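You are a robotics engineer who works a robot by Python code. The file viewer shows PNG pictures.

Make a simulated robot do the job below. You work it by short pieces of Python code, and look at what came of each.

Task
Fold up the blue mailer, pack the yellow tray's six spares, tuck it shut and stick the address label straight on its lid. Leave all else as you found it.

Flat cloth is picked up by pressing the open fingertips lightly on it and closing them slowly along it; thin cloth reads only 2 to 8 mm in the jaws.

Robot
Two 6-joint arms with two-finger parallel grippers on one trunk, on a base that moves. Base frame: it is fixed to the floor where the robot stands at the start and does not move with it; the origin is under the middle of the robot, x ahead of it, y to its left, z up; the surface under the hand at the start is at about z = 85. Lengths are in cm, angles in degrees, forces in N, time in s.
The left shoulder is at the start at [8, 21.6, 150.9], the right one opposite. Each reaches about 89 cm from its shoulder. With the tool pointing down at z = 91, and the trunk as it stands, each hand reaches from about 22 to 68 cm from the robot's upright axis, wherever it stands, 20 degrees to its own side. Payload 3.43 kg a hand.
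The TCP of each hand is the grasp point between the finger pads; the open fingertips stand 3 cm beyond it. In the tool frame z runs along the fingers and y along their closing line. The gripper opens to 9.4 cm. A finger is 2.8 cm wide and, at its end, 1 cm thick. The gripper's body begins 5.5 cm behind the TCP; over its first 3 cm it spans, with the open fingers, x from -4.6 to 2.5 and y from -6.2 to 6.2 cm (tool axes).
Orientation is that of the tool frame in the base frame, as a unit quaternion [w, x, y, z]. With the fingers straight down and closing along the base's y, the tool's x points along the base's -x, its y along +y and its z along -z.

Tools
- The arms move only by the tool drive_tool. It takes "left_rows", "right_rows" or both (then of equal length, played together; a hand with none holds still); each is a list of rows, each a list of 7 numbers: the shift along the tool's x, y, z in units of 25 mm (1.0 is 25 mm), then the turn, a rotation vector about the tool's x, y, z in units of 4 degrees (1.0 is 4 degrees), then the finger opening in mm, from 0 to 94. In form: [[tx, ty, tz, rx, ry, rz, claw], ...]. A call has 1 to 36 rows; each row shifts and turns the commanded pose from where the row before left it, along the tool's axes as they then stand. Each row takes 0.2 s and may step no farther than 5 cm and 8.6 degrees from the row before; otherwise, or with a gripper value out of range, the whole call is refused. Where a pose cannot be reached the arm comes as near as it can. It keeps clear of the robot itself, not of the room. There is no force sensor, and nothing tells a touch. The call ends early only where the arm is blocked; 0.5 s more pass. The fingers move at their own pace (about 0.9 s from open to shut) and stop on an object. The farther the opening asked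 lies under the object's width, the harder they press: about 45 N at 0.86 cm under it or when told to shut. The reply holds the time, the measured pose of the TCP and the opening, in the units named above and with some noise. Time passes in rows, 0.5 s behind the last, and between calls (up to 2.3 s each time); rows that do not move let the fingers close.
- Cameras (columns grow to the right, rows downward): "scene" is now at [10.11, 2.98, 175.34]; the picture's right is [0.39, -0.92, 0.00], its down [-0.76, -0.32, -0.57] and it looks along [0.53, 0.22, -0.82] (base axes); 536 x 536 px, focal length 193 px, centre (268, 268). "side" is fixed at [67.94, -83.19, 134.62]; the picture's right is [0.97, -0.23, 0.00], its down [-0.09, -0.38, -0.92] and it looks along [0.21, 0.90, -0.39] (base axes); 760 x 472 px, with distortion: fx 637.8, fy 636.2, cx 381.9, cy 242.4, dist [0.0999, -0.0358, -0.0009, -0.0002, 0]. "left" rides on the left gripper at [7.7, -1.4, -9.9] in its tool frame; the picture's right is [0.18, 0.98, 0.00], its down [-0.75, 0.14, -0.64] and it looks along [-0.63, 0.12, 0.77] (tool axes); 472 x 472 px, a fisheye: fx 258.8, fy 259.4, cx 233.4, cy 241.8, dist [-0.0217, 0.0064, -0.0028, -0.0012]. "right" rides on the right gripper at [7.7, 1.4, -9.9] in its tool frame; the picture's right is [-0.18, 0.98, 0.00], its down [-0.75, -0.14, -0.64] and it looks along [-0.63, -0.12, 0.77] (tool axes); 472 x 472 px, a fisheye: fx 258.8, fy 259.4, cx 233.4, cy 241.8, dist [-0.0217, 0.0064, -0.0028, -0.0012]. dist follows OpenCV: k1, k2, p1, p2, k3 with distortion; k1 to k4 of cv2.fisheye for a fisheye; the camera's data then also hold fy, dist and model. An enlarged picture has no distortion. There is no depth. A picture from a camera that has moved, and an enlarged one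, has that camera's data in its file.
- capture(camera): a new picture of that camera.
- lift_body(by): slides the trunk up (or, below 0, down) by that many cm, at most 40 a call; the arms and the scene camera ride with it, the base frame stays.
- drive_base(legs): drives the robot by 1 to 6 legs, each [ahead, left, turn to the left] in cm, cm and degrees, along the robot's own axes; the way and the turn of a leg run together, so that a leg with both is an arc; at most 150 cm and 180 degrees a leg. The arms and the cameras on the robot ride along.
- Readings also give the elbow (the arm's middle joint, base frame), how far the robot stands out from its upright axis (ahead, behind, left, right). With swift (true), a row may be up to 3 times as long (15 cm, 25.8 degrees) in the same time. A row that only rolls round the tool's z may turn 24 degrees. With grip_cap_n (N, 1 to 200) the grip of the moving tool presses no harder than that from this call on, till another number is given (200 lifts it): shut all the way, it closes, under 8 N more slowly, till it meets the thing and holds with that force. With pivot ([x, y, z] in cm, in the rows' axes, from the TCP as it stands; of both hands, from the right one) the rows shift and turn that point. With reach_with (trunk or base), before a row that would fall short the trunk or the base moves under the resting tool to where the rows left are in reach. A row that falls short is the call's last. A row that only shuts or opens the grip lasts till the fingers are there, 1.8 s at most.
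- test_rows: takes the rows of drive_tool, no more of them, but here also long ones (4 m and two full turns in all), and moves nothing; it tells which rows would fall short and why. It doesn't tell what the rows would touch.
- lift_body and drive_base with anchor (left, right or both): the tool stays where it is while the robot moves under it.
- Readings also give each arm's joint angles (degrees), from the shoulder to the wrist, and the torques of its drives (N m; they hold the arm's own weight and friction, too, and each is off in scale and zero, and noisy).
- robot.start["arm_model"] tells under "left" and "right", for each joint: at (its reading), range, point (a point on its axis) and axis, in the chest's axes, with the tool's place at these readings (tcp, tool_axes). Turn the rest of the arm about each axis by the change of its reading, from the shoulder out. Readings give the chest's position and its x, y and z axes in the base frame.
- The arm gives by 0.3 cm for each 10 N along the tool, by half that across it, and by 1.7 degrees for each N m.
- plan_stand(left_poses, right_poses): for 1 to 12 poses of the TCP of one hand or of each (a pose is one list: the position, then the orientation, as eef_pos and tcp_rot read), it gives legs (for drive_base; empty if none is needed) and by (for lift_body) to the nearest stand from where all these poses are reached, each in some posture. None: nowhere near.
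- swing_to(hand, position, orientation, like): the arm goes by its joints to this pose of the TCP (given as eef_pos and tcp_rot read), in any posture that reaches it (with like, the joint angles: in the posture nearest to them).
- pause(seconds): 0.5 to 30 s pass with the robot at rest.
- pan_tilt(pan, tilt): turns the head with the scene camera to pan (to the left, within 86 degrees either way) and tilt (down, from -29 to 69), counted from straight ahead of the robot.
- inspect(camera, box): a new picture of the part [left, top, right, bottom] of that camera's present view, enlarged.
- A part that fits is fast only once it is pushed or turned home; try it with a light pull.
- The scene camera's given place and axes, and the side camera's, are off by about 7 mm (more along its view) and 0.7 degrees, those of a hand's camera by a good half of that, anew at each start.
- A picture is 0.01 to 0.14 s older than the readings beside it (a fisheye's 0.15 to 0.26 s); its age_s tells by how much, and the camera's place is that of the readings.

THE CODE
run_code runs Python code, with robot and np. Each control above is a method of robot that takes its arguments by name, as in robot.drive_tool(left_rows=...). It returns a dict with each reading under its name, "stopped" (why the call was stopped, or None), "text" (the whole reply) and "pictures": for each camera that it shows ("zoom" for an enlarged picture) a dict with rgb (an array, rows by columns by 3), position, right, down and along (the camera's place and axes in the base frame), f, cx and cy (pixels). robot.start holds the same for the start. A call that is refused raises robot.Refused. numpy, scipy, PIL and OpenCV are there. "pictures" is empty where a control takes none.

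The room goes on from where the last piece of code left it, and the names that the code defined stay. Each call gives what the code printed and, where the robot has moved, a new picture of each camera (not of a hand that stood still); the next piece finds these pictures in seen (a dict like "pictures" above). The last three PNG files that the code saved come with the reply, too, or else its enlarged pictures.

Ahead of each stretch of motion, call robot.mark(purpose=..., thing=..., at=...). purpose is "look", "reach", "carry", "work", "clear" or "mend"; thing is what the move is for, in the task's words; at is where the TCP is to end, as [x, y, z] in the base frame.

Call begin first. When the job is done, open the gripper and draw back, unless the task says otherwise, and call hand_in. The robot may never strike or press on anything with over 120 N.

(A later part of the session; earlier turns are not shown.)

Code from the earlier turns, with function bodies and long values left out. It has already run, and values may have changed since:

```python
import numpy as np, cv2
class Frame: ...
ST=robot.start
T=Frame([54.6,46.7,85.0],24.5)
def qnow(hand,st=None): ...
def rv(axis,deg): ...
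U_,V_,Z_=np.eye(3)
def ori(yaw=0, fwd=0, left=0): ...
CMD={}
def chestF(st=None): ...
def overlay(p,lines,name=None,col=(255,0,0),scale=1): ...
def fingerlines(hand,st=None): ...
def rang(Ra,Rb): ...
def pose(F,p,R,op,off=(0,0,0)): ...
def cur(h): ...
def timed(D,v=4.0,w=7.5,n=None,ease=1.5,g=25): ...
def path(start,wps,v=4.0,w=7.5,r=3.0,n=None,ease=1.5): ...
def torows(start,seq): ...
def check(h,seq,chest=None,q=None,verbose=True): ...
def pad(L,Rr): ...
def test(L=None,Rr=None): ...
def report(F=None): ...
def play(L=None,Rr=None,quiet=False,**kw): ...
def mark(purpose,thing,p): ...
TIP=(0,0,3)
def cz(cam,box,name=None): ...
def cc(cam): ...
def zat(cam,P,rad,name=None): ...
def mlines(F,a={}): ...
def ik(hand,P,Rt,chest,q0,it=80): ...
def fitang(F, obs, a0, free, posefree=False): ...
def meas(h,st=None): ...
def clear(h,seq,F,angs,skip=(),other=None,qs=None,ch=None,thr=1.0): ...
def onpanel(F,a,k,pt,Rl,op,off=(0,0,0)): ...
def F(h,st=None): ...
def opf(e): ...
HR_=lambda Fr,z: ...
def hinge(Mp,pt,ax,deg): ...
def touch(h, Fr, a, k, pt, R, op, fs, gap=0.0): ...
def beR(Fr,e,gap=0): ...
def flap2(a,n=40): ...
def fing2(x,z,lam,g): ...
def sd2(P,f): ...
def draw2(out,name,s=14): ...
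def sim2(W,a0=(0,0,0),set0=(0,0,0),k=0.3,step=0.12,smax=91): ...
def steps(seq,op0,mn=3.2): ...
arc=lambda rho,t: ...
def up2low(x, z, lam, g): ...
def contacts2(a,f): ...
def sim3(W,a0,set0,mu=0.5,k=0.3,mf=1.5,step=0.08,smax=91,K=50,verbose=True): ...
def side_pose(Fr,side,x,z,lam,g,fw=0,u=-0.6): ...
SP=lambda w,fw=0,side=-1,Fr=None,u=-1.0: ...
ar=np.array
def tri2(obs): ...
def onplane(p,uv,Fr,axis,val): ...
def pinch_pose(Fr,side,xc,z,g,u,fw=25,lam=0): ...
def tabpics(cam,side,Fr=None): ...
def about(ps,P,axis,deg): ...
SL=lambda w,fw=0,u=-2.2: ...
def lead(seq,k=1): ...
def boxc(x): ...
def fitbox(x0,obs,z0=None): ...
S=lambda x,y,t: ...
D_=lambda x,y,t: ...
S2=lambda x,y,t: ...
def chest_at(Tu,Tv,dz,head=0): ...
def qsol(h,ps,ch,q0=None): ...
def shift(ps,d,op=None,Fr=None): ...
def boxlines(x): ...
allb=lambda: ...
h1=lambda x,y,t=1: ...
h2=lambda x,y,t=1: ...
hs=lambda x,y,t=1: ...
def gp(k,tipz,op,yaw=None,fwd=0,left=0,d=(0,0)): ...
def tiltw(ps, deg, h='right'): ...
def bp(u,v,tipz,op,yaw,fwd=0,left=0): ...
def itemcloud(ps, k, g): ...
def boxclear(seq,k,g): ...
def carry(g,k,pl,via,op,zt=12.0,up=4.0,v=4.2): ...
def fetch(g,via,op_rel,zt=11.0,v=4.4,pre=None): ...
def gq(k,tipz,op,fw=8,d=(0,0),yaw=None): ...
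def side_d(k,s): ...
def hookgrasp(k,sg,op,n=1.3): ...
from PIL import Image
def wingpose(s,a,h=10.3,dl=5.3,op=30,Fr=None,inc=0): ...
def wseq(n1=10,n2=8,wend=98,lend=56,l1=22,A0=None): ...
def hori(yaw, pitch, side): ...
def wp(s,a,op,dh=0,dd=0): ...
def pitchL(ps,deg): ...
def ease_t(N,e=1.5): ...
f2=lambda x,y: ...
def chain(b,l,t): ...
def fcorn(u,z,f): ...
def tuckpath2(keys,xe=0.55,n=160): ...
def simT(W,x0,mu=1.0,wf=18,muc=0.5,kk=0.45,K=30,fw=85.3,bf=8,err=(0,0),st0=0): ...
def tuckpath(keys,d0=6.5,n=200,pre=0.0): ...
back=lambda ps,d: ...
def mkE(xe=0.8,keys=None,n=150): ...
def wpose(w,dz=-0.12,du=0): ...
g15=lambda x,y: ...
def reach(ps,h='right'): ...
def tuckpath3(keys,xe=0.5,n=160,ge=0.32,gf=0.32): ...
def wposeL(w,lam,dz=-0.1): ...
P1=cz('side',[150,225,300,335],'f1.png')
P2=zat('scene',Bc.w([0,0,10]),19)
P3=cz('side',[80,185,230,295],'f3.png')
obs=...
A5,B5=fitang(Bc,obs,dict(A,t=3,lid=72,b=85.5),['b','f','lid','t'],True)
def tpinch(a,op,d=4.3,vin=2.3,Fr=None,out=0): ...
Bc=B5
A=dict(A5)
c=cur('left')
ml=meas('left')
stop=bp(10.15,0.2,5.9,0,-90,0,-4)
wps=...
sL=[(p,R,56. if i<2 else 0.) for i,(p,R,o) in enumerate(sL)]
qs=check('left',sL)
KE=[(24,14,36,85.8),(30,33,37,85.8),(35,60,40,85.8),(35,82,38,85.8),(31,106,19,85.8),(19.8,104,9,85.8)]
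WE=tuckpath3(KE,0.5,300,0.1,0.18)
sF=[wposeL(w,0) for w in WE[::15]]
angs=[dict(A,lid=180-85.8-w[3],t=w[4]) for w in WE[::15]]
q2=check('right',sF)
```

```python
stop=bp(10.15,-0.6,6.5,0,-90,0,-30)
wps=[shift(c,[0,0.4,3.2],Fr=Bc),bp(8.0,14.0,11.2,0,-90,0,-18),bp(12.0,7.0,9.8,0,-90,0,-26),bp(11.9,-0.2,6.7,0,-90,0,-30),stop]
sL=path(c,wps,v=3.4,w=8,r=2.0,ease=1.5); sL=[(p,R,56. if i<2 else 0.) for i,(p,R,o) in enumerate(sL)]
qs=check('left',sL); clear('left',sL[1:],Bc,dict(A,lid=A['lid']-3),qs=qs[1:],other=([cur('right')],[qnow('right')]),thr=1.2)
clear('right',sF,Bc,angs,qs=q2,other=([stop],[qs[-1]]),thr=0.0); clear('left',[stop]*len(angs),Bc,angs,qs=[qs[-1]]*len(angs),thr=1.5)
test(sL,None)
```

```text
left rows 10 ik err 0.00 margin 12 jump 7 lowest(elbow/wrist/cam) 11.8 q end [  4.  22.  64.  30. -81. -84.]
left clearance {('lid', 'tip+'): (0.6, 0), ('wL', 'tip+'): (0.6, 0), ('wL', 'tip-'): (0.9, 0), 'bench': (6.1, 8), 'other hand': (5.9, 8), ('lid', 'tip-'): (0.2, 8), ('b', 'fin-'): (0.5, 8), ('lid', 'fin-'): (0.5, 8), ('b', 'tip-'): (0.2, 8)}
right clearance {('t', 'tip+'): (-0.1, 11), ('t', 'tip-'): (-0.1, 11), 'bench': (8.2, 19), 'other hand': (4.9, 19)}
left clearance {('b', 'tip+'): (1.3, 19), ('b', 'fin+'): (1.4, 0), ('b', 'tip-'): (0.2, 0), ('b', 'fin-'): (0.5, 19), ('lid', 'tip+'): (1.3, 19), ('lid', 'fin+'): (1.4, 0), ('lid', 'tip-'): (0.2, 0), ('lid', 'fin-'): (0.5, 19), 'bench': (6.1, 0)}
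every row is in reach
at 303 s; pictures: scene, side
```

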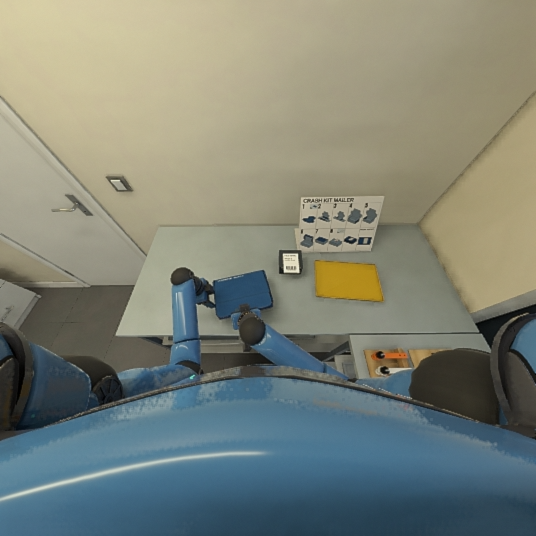

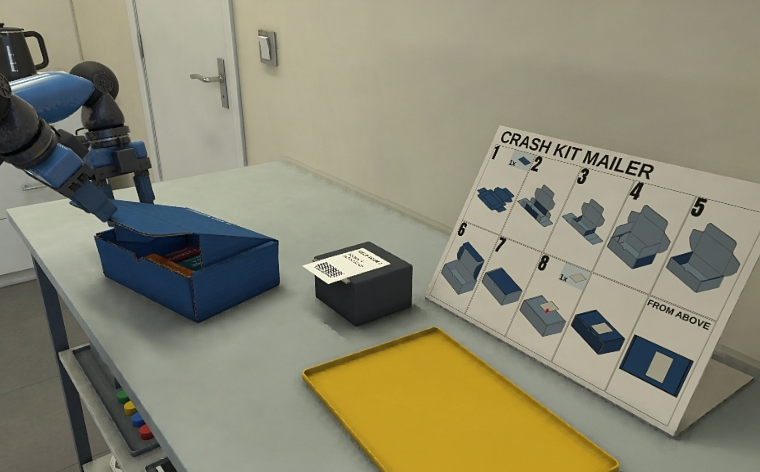

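```python
pre=shift(stop,[0.7,0,0],Fr=Bc)
wps=[shift(c,[0,0.3,3.4],Fr=Bc),bp(8.0,14.2,11.2,0,-90,0,-18),bp(12.2,7.0,9.8,0,-90,0,-26),bp(12.0,0.0,6.8,0,-90,0,-30),pre]
sL=path(c,wps,v=3.2,w=8,r=2.0,ease=2); sL=[(p,R,56. if i<2 else 0.) for i,(p,R,o) in enumerate(sL)]
mark('mend','mailer back wall',stop); play(sL,None,quiet=True); report(Bc); print(F('left'),F('right'))
P1=cz('side',[150,225,300,335]); P2=zat('scene',Bc.w([0,0,10]),19); P3=cz('side',[80,185,230,295])
overlay(P3,mlines(Bc,A),'o1.png',scale=1.5); overlay(P1,mlines(Bc,A),'o2.png',scale=1.5); overlay(P2,mlines(Bc,A),'o3.png',scale=2)
```

```text
left at [10.95  0.78  9.28] meas-cmd [ 0.1  -0.12  0.18] rot err 0.1 open 0.01 tq [-0.78, 11.46, 0.07, 5.13, 1.16, -0.65, -0.03]
right at [-13.44   1.17  18.16] meas-cmd [ 0.42  0.02 -0.03] rot err 0.2 open 2.83 tq [1.52, 7.4, -0.88, 6.49, -0.4, 0.41, 0.17]
t 305.1 chest z 150.7
[ 3.64  1.46 -1.9 ] [-0.72 -0.23  0.31]
at 305 s; pictures: scene, right, left, side, o1.png, o2.png, o3.png
```

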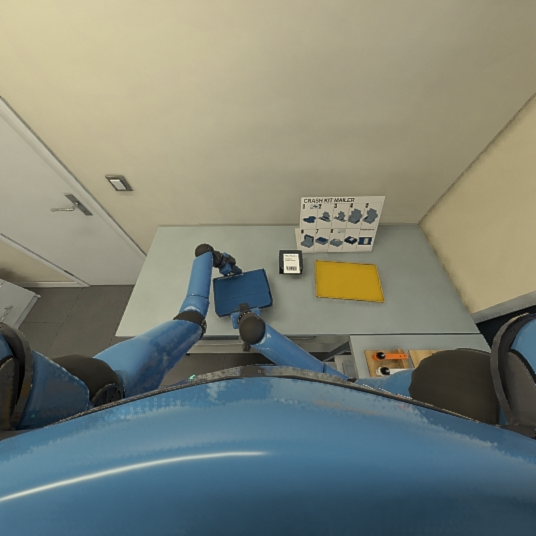

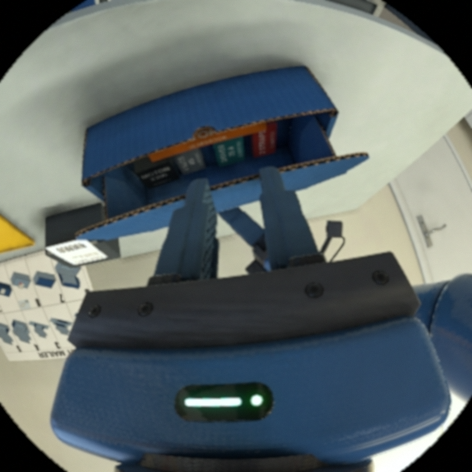

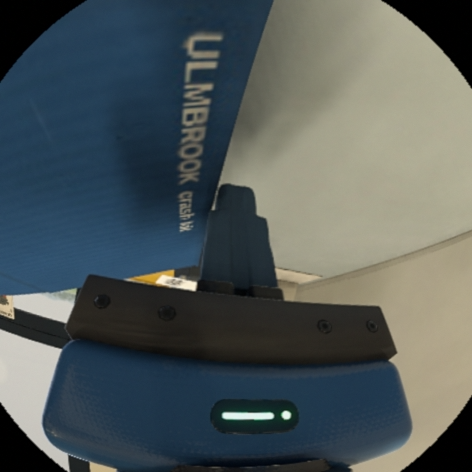

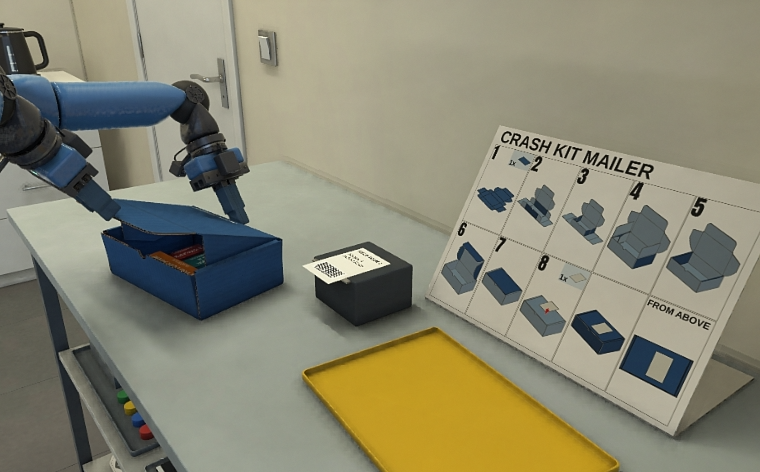

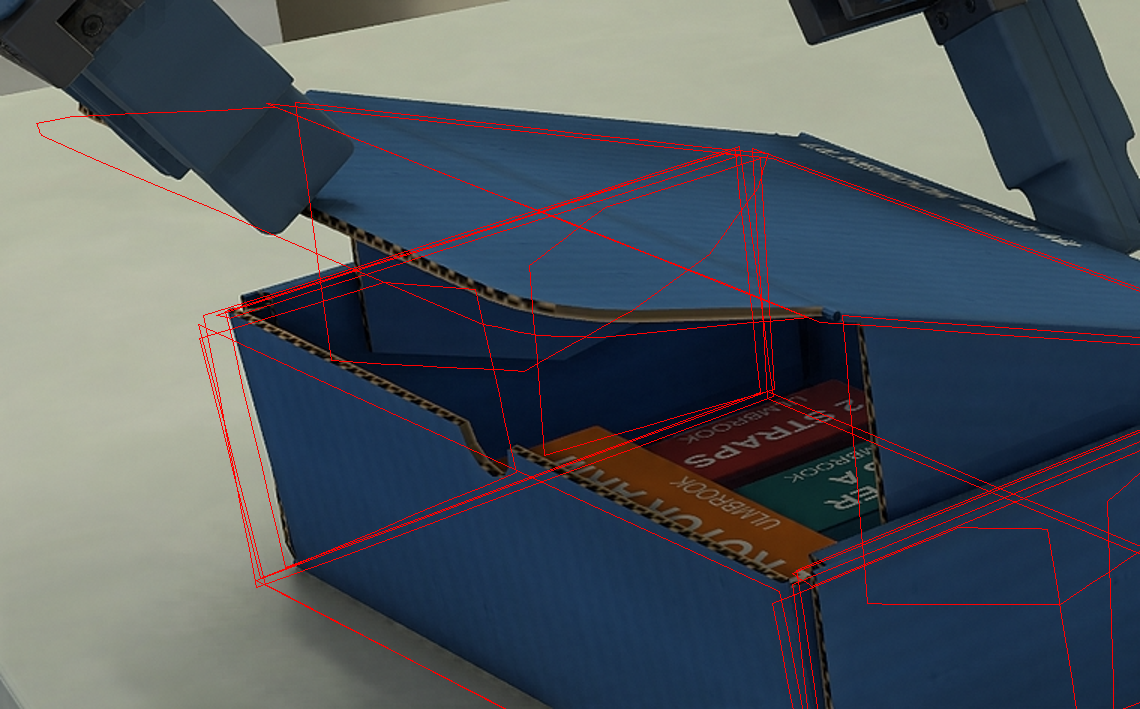

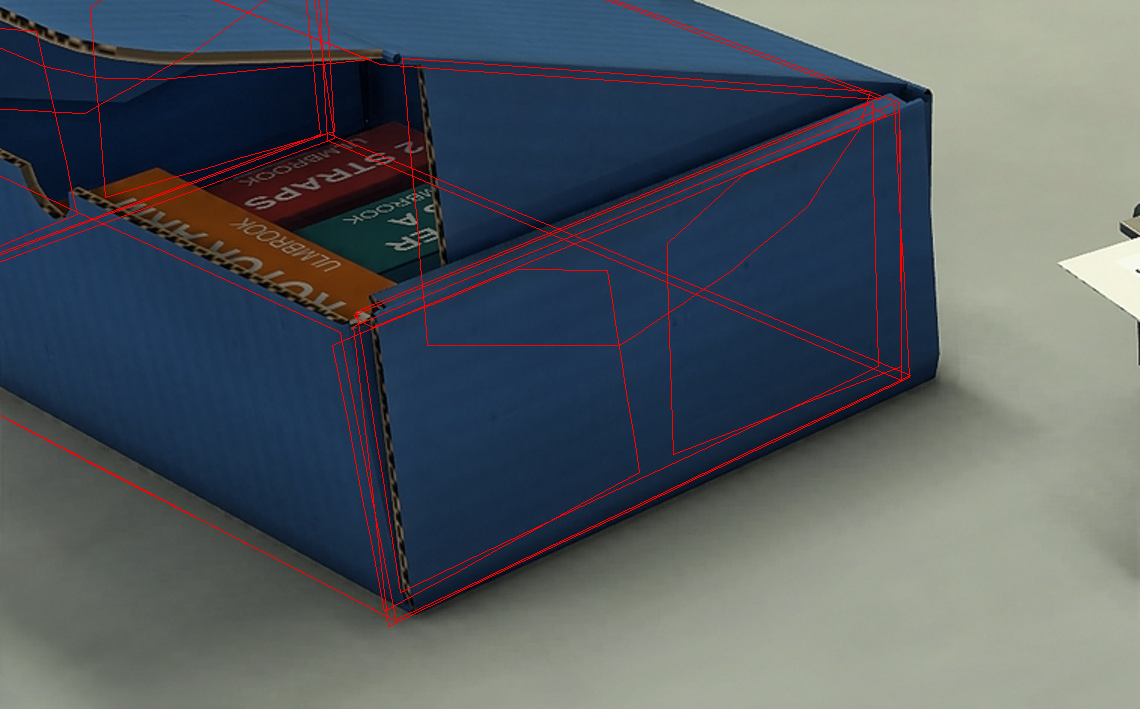

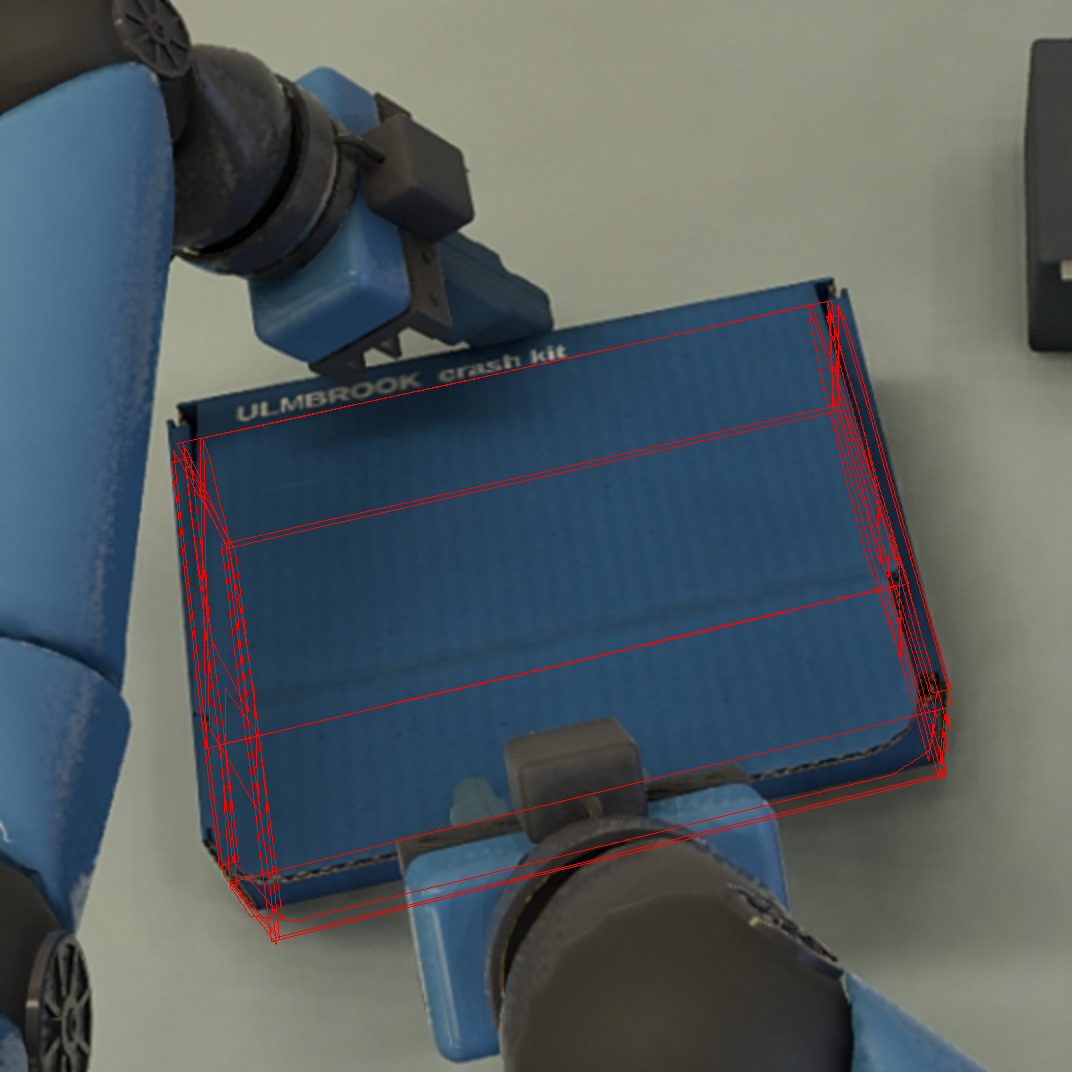

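```python
obs=[(P1,'sR',(-8.3,-12.75,-0.3),g15(414,611)),(P1,'sR',(8.3,-12.75,-0.3),g15(938,374)),(P1,'b',(16,-12.5,-0.3),g15(931,90)),(P1,'lid',(31.9,-11.8,-0.2),g15(396,58)),
 (P2,'lid',(31.9,-11.8,-0.3),f2(900,568)),(P2,'b',(16,12.5,-0.3),f2(177,405)),(P2,'b',(16,-12.5,-0.3),f2(833,278)),
 (P2,'f',(-8.2,12.5,-0.3),f2(262,910)),(P2,'f',(-8.2,-12.5,-0.3),f2(940,761)),
 (P3,'f',(-16,12.5,-0.15),g15(231,313)),(P3,'f',(-16,-12.5,-0.15),g15(810,586)),(P3,'f',(-8.2,12.5,-0.15),g15(294,560)),(P3,'t',(39.05,-9.4,-0.15),g15(520,303)),(P3,'b',(16,12.5,-0.3),g15(801,133))]
A5,B5=fitang(Bc,obs,dict(A,t=3),['b','f','lid','t'],True); print(Bc.l(B5.o),B5.deg-Bc.deg,'phi',180-A5['b']-A5['lid'])
pR=cc('right'); pL=cc('left')
overlay(pR,mlines(B5,A5),'o1.png',scale=2); overlay(pL,mlines(B5,A5),'o2.png',scale=2); overlay(P3,mlines(B5,A5)+fingerlines('right')+fingerlines('left'),'o3.png',scale=1.5)
m=meas('right'); tp=B5.l(m[0]+m[1]@ar([0,-2.2,3.])); zt3=B5.R.T@m[1][:,2]; print('right contact line',tp,zt3,B5.R.T@m[1][:,0])
ml=meas('left'); print('left tip',B5.l(ml[0]+ml[1]@TIP))
p1,p2,p3,d1,d2=chain(A5['b'],A5['lid'],A5['t']); cs,zt,xt=fcorn(0,0,36); q=p3-tp[[0,2]]; print('xe',q@xt,'gap',q@zt,'hinge',p1)
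```

```text
{'b': 86.0, 'lid': 74.1, 'wL': 90.0, 'f': 85.8, 'efR': 90.0, 'efL': 92.0, 'ebL': 90.0, 'ebR': 90.0, 'sR': 89.0, 'rR': 83.0, 'iR': 97.0, 'iL': 97.0, 'sL': 89.0, 'rL': 83.0, 'wR': 90.0, 't': 3.9} T [ -5.67 -25.38   0.31] 36.9 res [ 0.03  0.02  0.08 -0.11  0.04  0.07  0.18  0.07  0.01 -0.08  0.02  0.07 -0.15 -0.01  0.19  0.09 -0.33  0.14  0.06 -0.08 -0.41 -0.13  0.2   0.23 -0.41 -0.02
  0.01  0.09]
[1.04 0.06 0.  ] -1.2910962522590168 phi 19.949881944835255
right contact line [-12.62  -0.95  15.46] [ 0.58  0.15 -0.8 ] [-0.81  0.03 -0.59]
left tip [ 9.94 -0.56  6.68]
xe 0.6254490594051669 gap 0.08303143328661428 hinge [8.75 7.63]
at 305 s; pictures: o1.png, o2.png, o3.png
```

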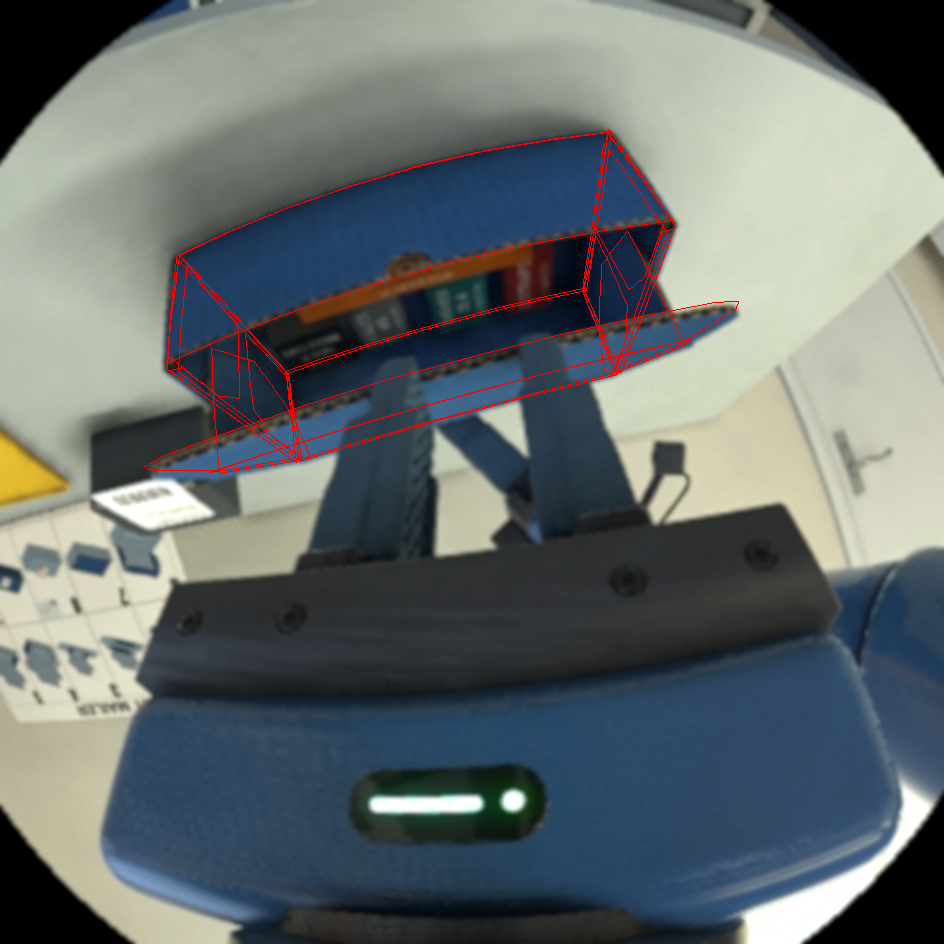

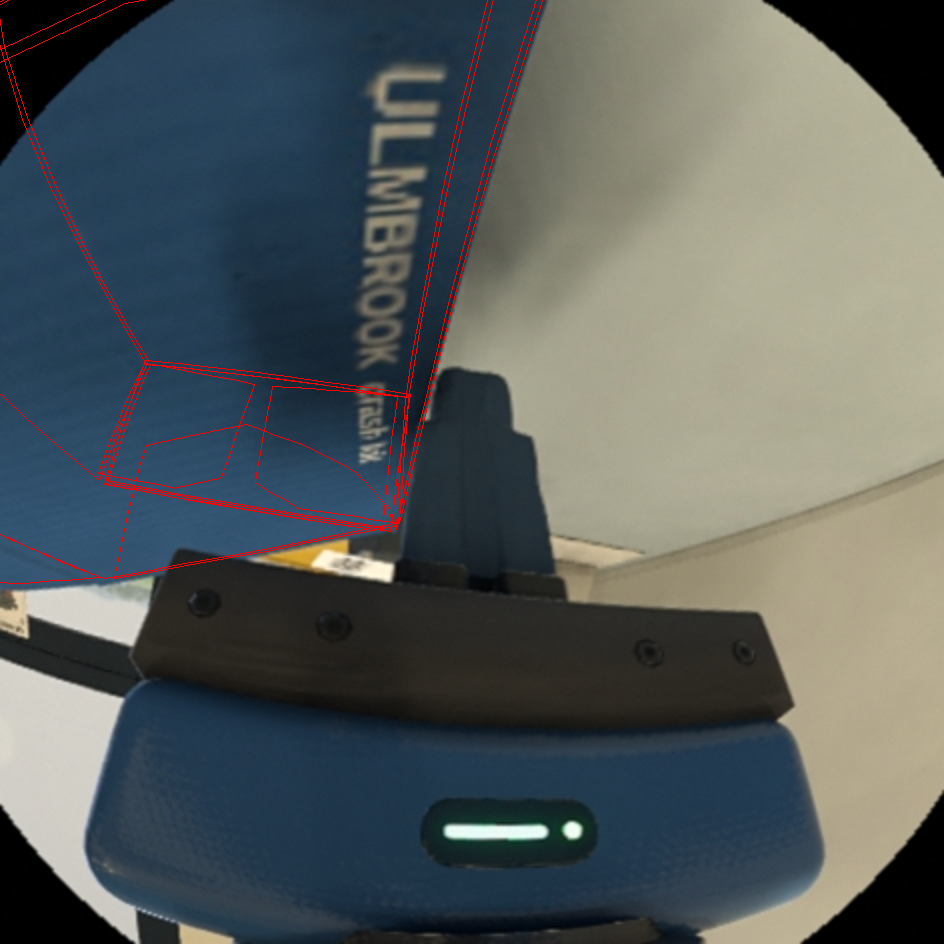

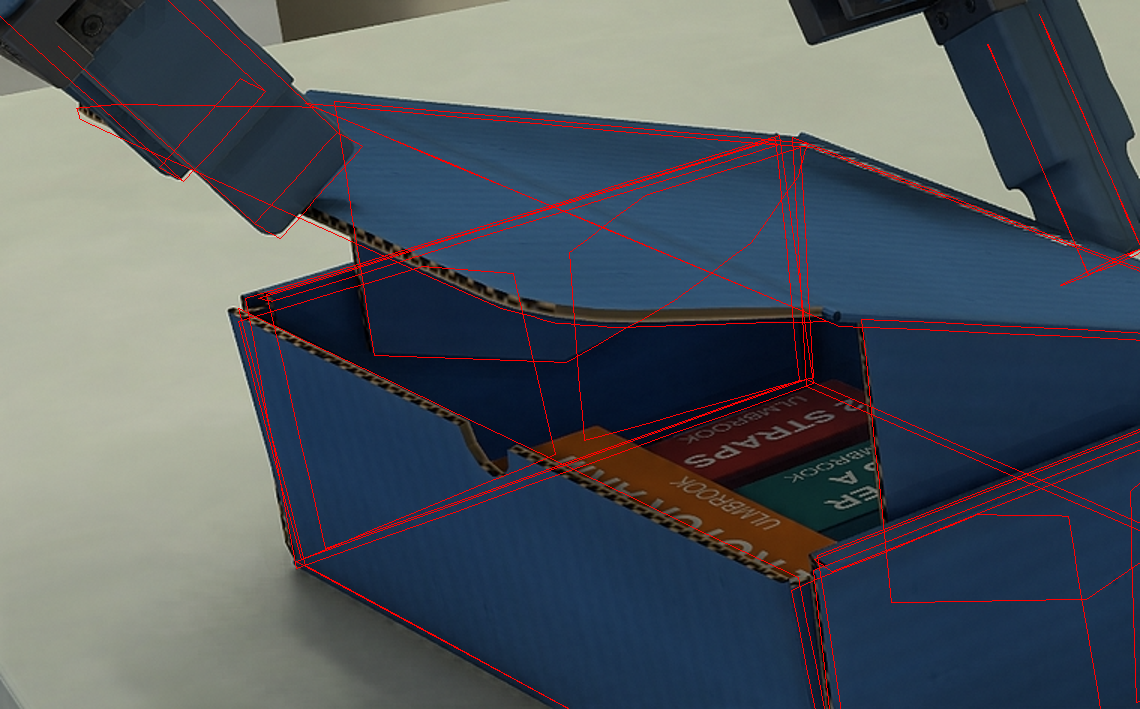

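```python
Bc=B5; A=dict(A5)
m=meas('right'); CMD['right']=(m[0]-Bc.R@ar([0.05,0,0.1]),m[1])
VC=-0.95
def wpos(w,lam,du=0,dz=-0.1,dyaw=0):
    ps=pose(Bc,[w[0]+du,VC,w[1]+dz],rv(Z_,dyaw)@ori(0,w[2]),28,(0,-2.2,3.))
    return about(ps,ps[0]+ps[1]@ar([0,-2.2,3.]),ps[1][:,0],-lam)
KE=[(20,4,36,86),(20,9,48,86),(20,28,55,86),(26,48,57,86),(32,75,57,86),(33,90,50,86),(31,105,24,86),(20,104,10,86)]
WE=tuckpath3(KE,0.6,400,0.08,0.18); imax=int(np.argmax(WE[:,4]))
th=WE[:,4].copy(); th[imax:]=105+np.arange(len(th)-imax)*0.2
pre=np.interp(th,[4,9,25,50,105,130],[0,0.75,0.75,0.55,0.5,0.5])
for L in (10,16,22,28):
    lam=np.interp(th,[4,9,60,90,104,200],[10,L,L,L*0.7,0,0]); dy=np.interp(th,[4,30],[-2.6,0])
    DD=[wpos(w,l,p,dyaw=y) for w,l,p,y in zip(WE,lam,pre,dy)]
    s=timed([cur('right')]+DD[3:],v=1.3,w=7,ease=1); t=robot.test_rows(right_rows=torows(cur('right'),s))['text']; print(L,len(s),t[:130])
    if 'every' in t: break
print(rang(DD[0][1],cur('right')[1]),Bc.R.T@(DD[0][0]-cur('right')[0]))
print(np.c_[WE,pre,lam][::25].round(1))
qs=check('right',s); clear('right',s,Bc,dict(A,lid=30),qs=qs,other=([cur('left')],[qnow('left')]))
```

```text
10 15 right hand would fall short: row 3, 4 (row 3: the arm would meet the robot's body; short by 0.5 cm and 2.0 degrees; another postur
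16 15 every row is in reach
0.18883462241134386 [ 0.03 -0.   -0.01]
[[-12.6  15.5  36.   20.    4.    7.2   0.   10. ]
 [-13.   14.3  49.8  20.   14.    7.2   0.8  16. ]
 [-13.   13.1  53.5  20.   23.9   7.2   0.8  16. ]
 [-12.8  12.6  55.4  21.1  31.6   7.2   0.7  16. ]
 [-12.6  12.5  56.   22.9  37.6   7.2   0.6  16. ]
 [-12.2  12.5  56.6  24.7  43.6   7.2   0.6  16. ]
 [-11.8  12.4  57.   26.4  49.8   7.2   0.6  16. ]
 [-11.3  12.2  57.   27.9  56.5   7.2   0.5  16. ]
 [-10.8  12.   57.   29.4  63.2   7.2   0.5  15.5]
 [-10.2  11.8  57.   30.9  69.9   7.2   0.5  14.4]
 [ -9.5  11.6  56.   32.1  77.    7.2   0.5  13.3]
 [ -8.7  11.1  52.   32.7  85.7   5.5   0.5  11.9]
 [ -8.2  10.7  43.2  32.5  93.9   5.4   0.5   8. ]
 [ -7.8  10.4  29.8  31.4 101.7   5.2   0.5   1.9]
 [ -7.8   9.7  20.9  28.5 104.8   5.1   0.5   0. ]
 [ -8.1   8.6  15.3  24.2 104.4   5.1   0.5   0. ]]
right rows 15 ik err 0.01 margin 27 jump 10 lowest(elbow/wrist/cam) 9.7 q end [-47.  13.  83.  -6. -88.  35.]
right clearance {'bench': (7.6, 14), 'other hand': (4.1, 14), ('f', 'tip+'): (-0.4, 14), ('f', 'tip-'): (-0.4, 14)}
at 305 s; pictures: scene, side
```

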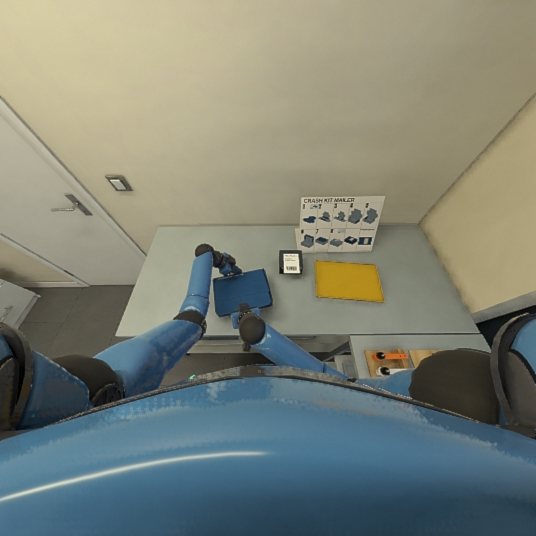

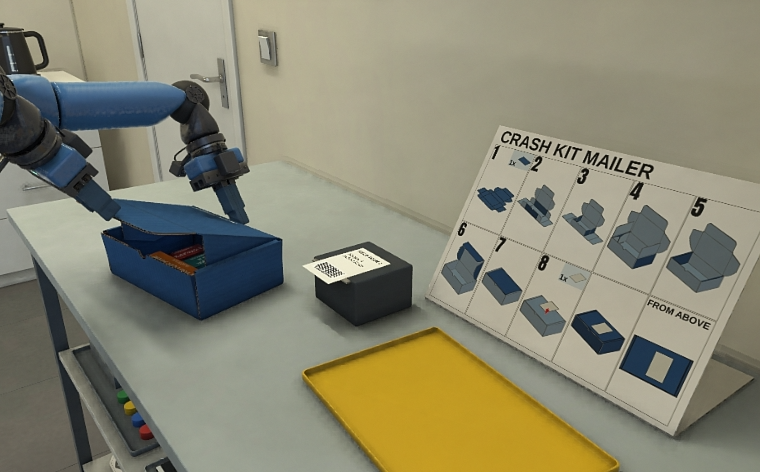

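```python
i1=int(np.argmax(WE[:,4]>=45))
sR=timed([cur('right')]+DD[3:i1+1],v=0.9,w=6,ease=1)
cl=cur('left'); sL=path(cl,[shift(cl,[-0.6,0,0],Fr=Bc)],v=0.3,ease=0.5)
print(len(sR),len(sL)); L_,R_=pad(sL,sR); t=robot.test_rows(left_rows=torows(cur('left'),L_),right_rows=torows(cur('right'),R_))['text']; print(t)
if 'short' not in t:
    mark('work','mailer tuck flap',sR[-1]); play(sL,sR,quiet=True); print('out of reach' in ST['text']); report(Bc); print(F('left'),F('right'))
    a=dict(A,lid=180-86-WE[i1,3],t=WE[i1,4])
    pR=cc('right'); overlay(pR,mlines(Bc,a),'o1.png',scale=2)
    P3=cz('side',[80,185,230,295]); overlay(P3,mlines(Bc,a),'o2.png',scale=1.5)
```

```text
8 3
every row is in reach
False
left at [9.71 1.09 9.2 ] meas-cmd [0.52 0.03 0.1 ] rot err 0.7 open 0.01 tq [-1.28, 9.2, -0.06, 3.91, 1.42, -1.7, -0.01]
right at [-14.5    0.2   14.34] meas-cmd [-0.06 -0.14  0.04] rot err 0.6 open 2.83 tq [2.85, 7.18, -0.91, 6.93, -0.73, 0.81, 0.04]
t 307.0 chest z 150.7
[ 8.32  2.15 -2.66] [-7.11 -3.6   2.03]
at 307 s; pictures: scene, right, side, o1.png, o2.png
```

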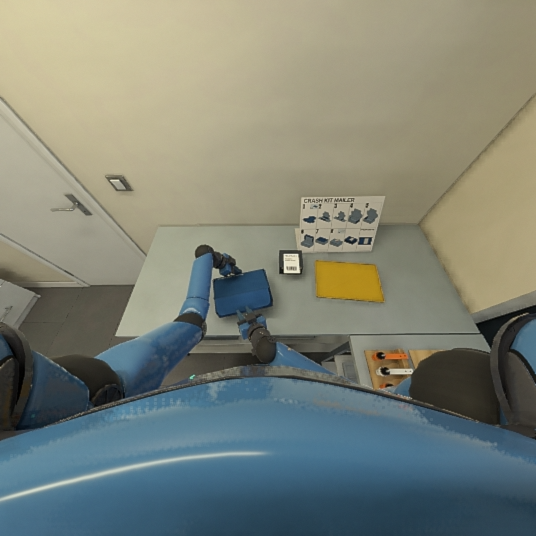

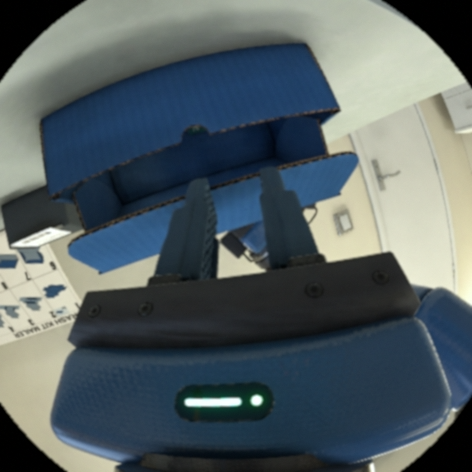

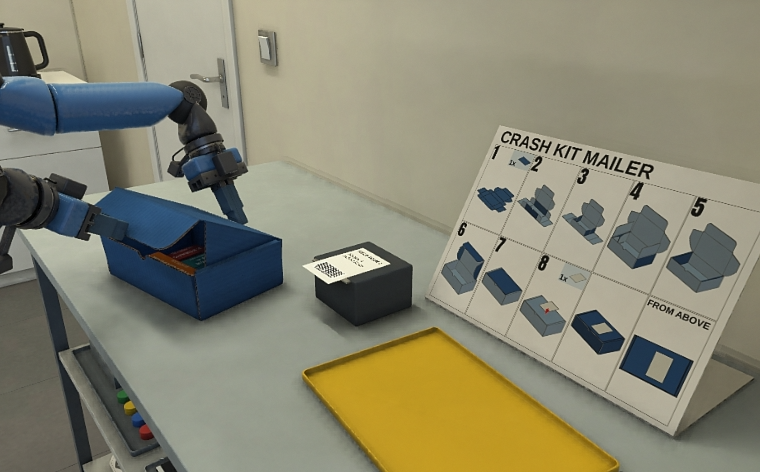

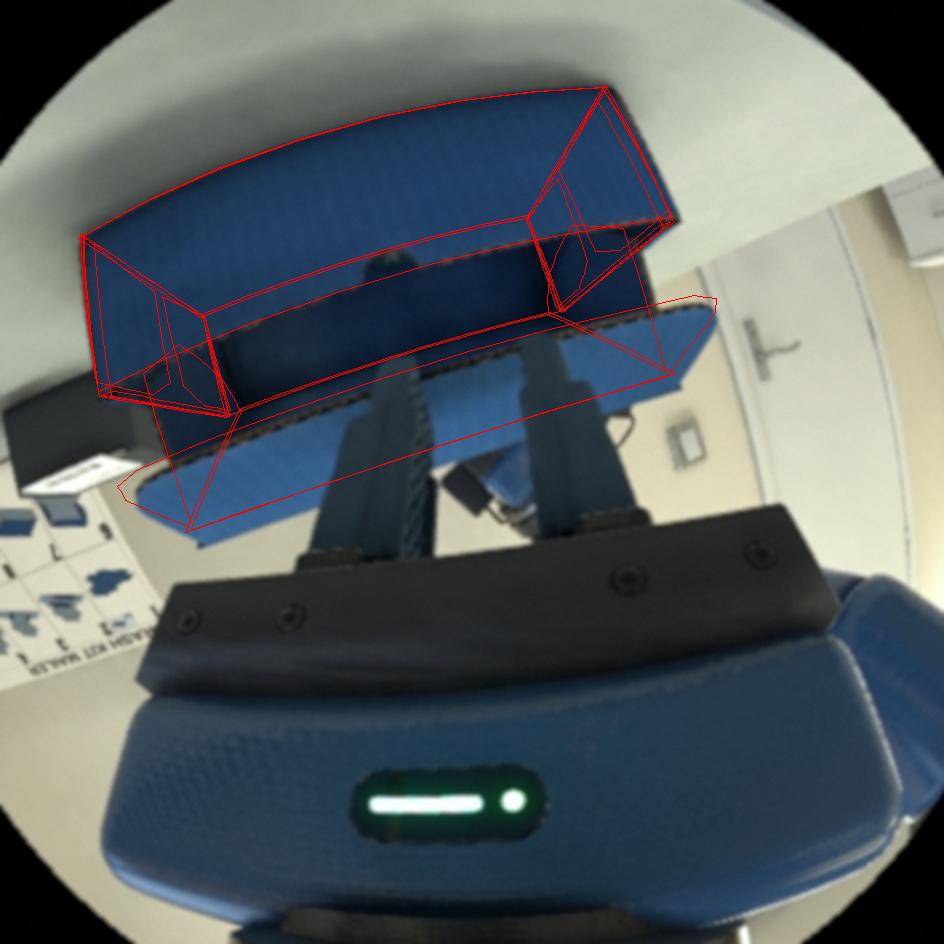

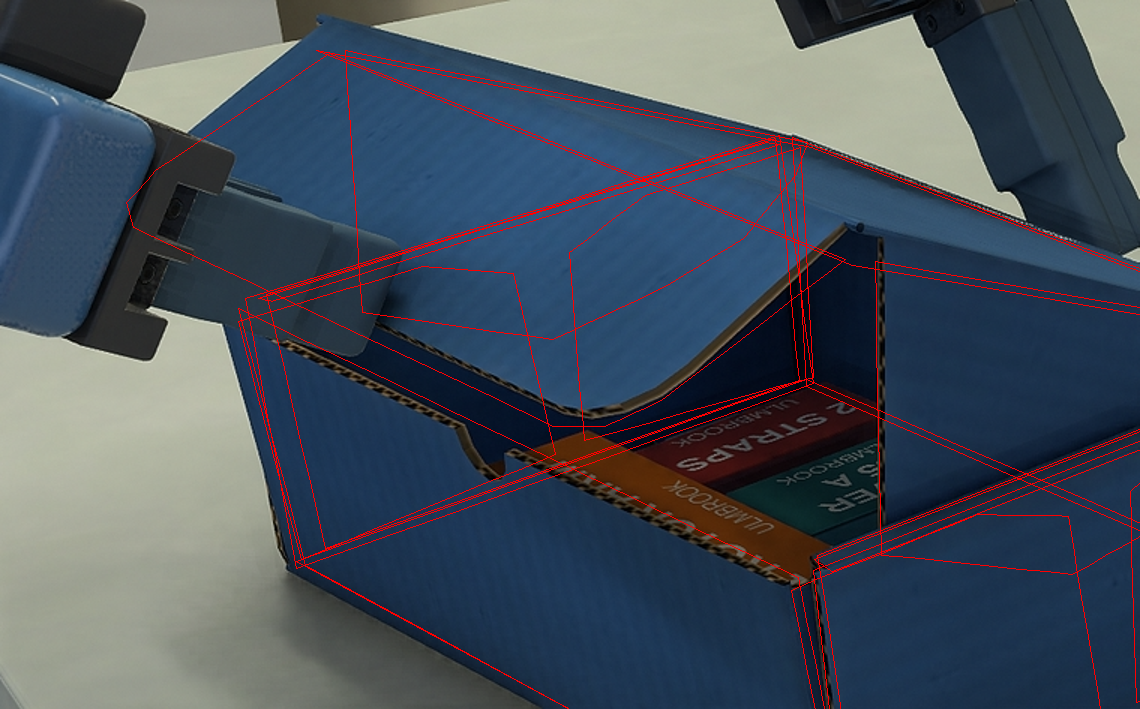

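```python
P1=cz('side',[150,225,300,335]); P2=zat('scene',Bc.w([0,0,10]),19); Image.fromarray(P2['rgb']).resize((1072,1072),Image.BICUBIC).save('f2.png')
obs=[(P3,'lid',(31.9,-11.8,-0.15),g15(860,227)),(P3,'lid',(31.9,11.8,-0.15),g15(320,20)),(P3,'t',(39.05,-9.4,-0.15),g15(565,411)),(P3,'f',(-16,-12.5,-0.15),g15(808,588)),(P3,'f',(-8.2,12.5,-0.15),g15(287,563)),
 (pR,'lid',(31.9,-11.8,-0.15),f2(200,545)),(pR,'lid',(31.9,11.8,-0.15),f2(680,386)),(pR,'t',(39.05,-9.4,-0.15),f2(147,482)),(pR,'t',(39.05,9.4,-0.15),f2(692,306)),
 (pR,'f',(-16,12.5,-0.15),f2(676,218)),(pR,'f',(-16,-12.5,-0.15),f2(103,396)),(pR,'f',(-8.2,12.5,-0.15),f2(607,87)),(pR,'f',(-8.2,-12.5,-0.15),f2(83,238))]
A6,B6=fitang(Bc,obs,dict(A,t=55,lid=65),['lid','t'],True); print(Bc.l(B6.o),B6.deg-Bc.deg,'phi',180-A6['b']-A6['lid'])
m=meas('right'); tp=B6.l(m[0]+m[1]@ar([0,-2.2,3.])); p1,p2,p3,d1,d2=chain(A6['b'],A6['lid'],A6['t']); cs,zt,xt=fcorn(0,0,56.7); q=p3-tp[[0,2]]; print(tp,'xe',q@xt,'gap',q@zt,'tip',p3)
overlay(pR,mlines(B6,A6),'o1.png',scale=2); overlay(P3,mlines(B6,A6)+fingerlines('right'),'o2.png',scale=1.5)
```

```text
{'b': 86.0, 'lid': 66.7, 'wL': 90.0, 'f': 85.8, 'efR': 90.0, 'efL': 92.0, 'ebL': 90.0, 'ebR': 90.0, 'sR': 89.0, 'rR': 83.0, 'iR': 97.0, 'iL': 97.0, 'sL': 89.0, 'rL': 83.0, 'wR': 90.0, 't': 50.3} T [ -5.64 -25.21   0.31] 37.4 res [ 0.19  0.11 -0.04  0.04  0.13 -0.14 -0.25 -0.26  0.31  0.14 -0.24  0.01  0.05  0.04  0.1  -0.14  0.07  0.04  0.01 -0.12 -0.15 -0.23 -0.09 -0.12  0.1  -0.17]
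[0.06 0.15 0.  ] 0.5427818640878641 phi 27.31000582947037
[-11.68  -1.15  12.4 ] xe 0.3791371631235574 gap -0.09796162377162569 tip [-11.97  12.14]
at 307 s; pictures: f2.png, o1.png, o2.png
```

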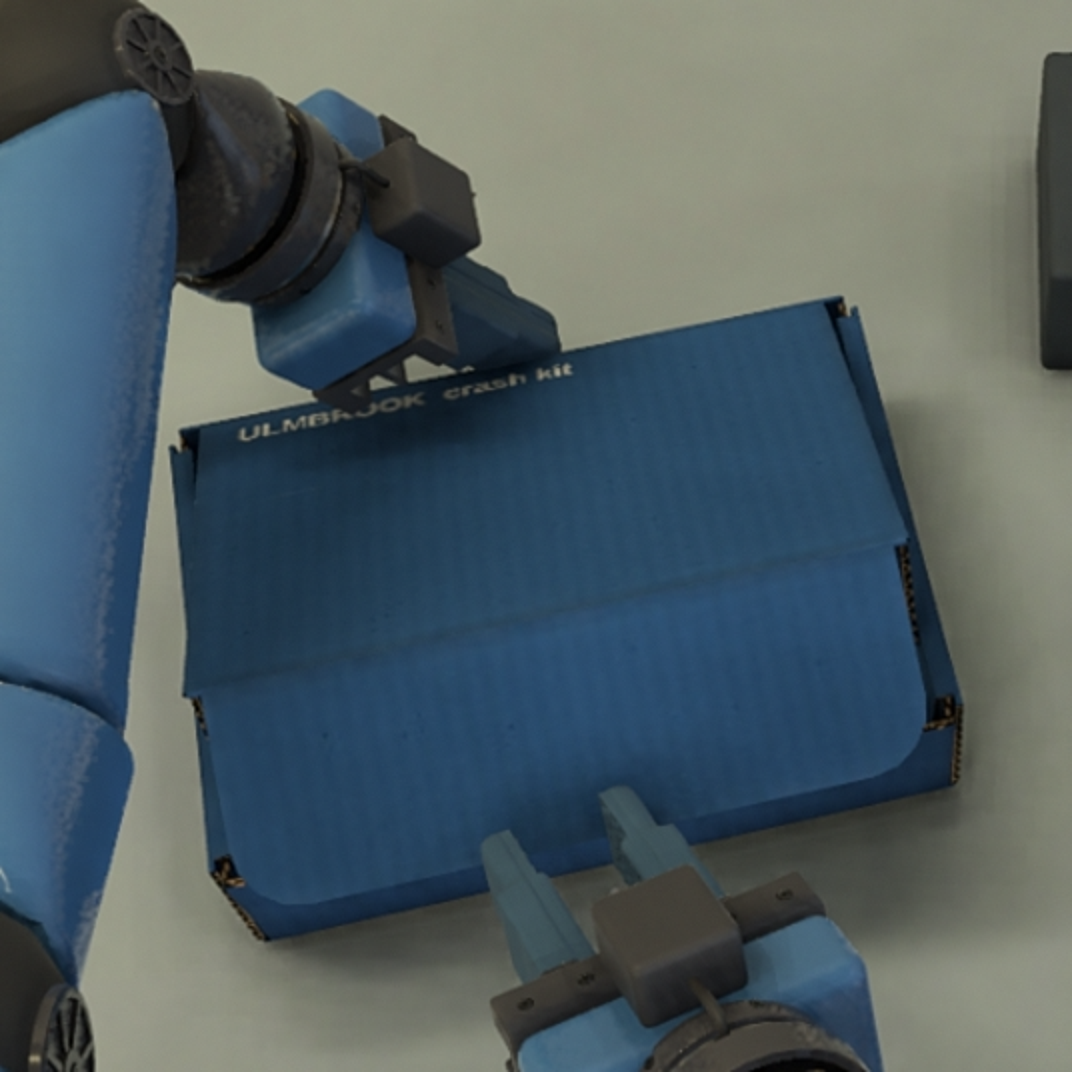

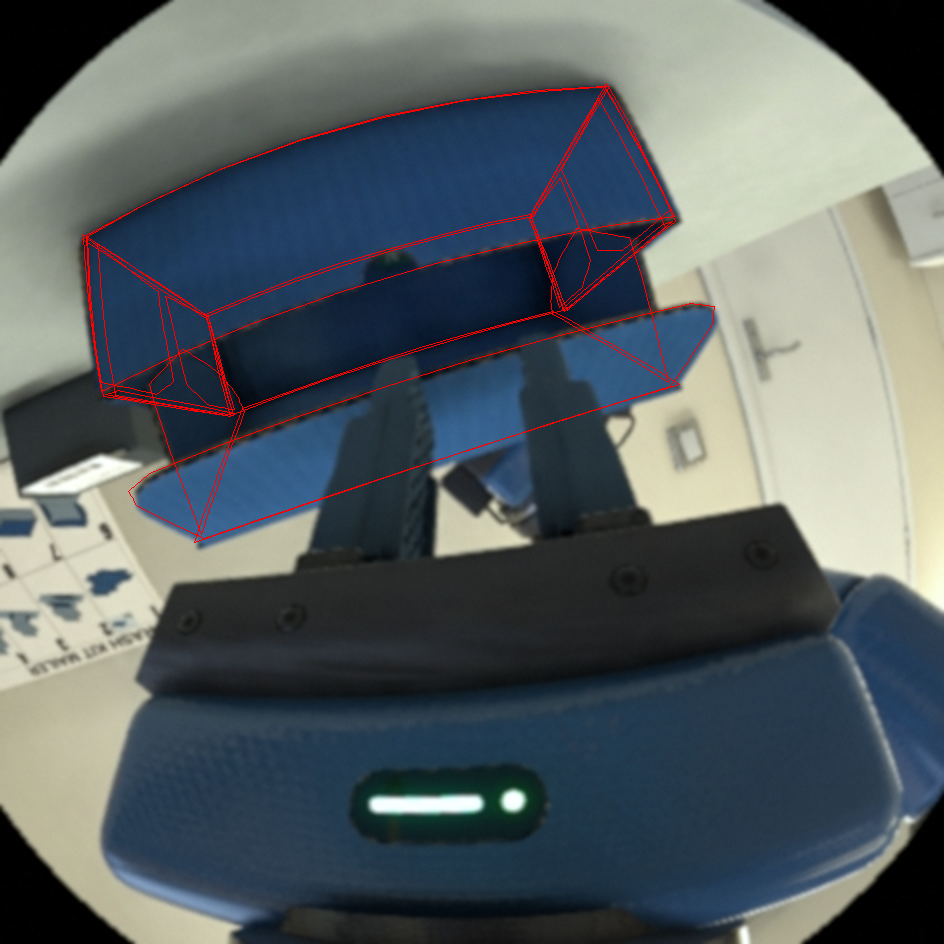

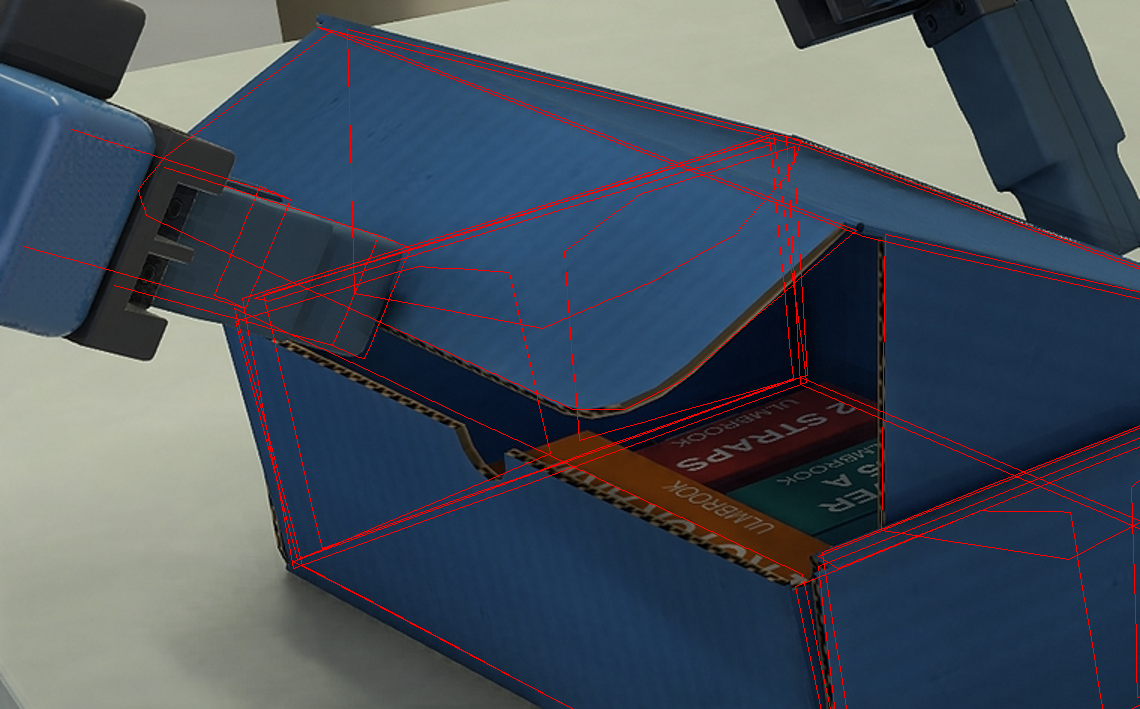

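```python
Bc=Frame(B6.w([0,-0.08,0]),B6.deg-0.2); A=dict(A6); VC=-0.95
KE=[(27.5,51,56.7,86),(32,75,57,86),(33,90,50,86),(30.5,103,24,86),(20,102,10,86)]
WE=tuckpath3(KE,0.45,300,0.0,0.15); imax=int(np.argmax(WE[:,4]))
th=WE[:,4].copy(); th[imax:]=103+np.arange(len(th)-imax)*0.2
pre=np.interp(th,[50,90,103,130],[0.12,0.15,0.3,0.3]); lam=np.interp(th,[50,65,90,102,200],[16,16,10,0,0])
DD=[wpos(w,l,p,dz=-0.05) for w,l,p in zip(WE,lam,pre)]
print(Bc.R.T@(DD[0][0]-cur('right')[0]),rang(DD[0][1],cur('right')[1]))
sR=timed([cur('right')]+DD[8:imax+1],v=1.0,w=6.5,ease=1); t=robot.test_rows(right_rows=torows(cur('right'),sR))['text']; print(len(sR),t)
if 'short' not in t:
    mark('work','mailer tuck flap',sR[-1]); play(None,sR,quiet=True); print('out of reach' in ST['text']); report(Bc); print(F('left'),F('right'))
    a=dict(A,lid=180-86-WE[imax,3],t=WE[imax,4])
    pR=cc('right'); overlay(pR,mlines(Bc,a),'o1.png',scale=2)
    P3=cz('side',[80,185,230,295]); overlay(P3,mlines(Bc,a),'o2.png',scale=1.5)
```

```text
[ 0.03 -0.01  0.06] 0.3427944035645502
10 every row is in reach
False
left at [9.45 0.82 9.32] meas-cmd [ 0.31 -0.11  0.22] rot err 0.4 open 0.01 tq [-0.8, 10.3, -0.38, 4.25, 0.95, -0.98, -0.04]
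right at [-8.74  1.34 12.72] meas-cmd [0.04 0.09 0.06] rot err 0.1 open 2.83 tq [2.76, 13.47, -0.78, 6.5, -0.55, 0.51, 0.07]
t 309.5 chest z 150.7
[ 4.89  1.26 -0.75] [-3.96 -0.79  1.06]
at 309 s; pictures: scene, right, side, o1.png, o2.png
```

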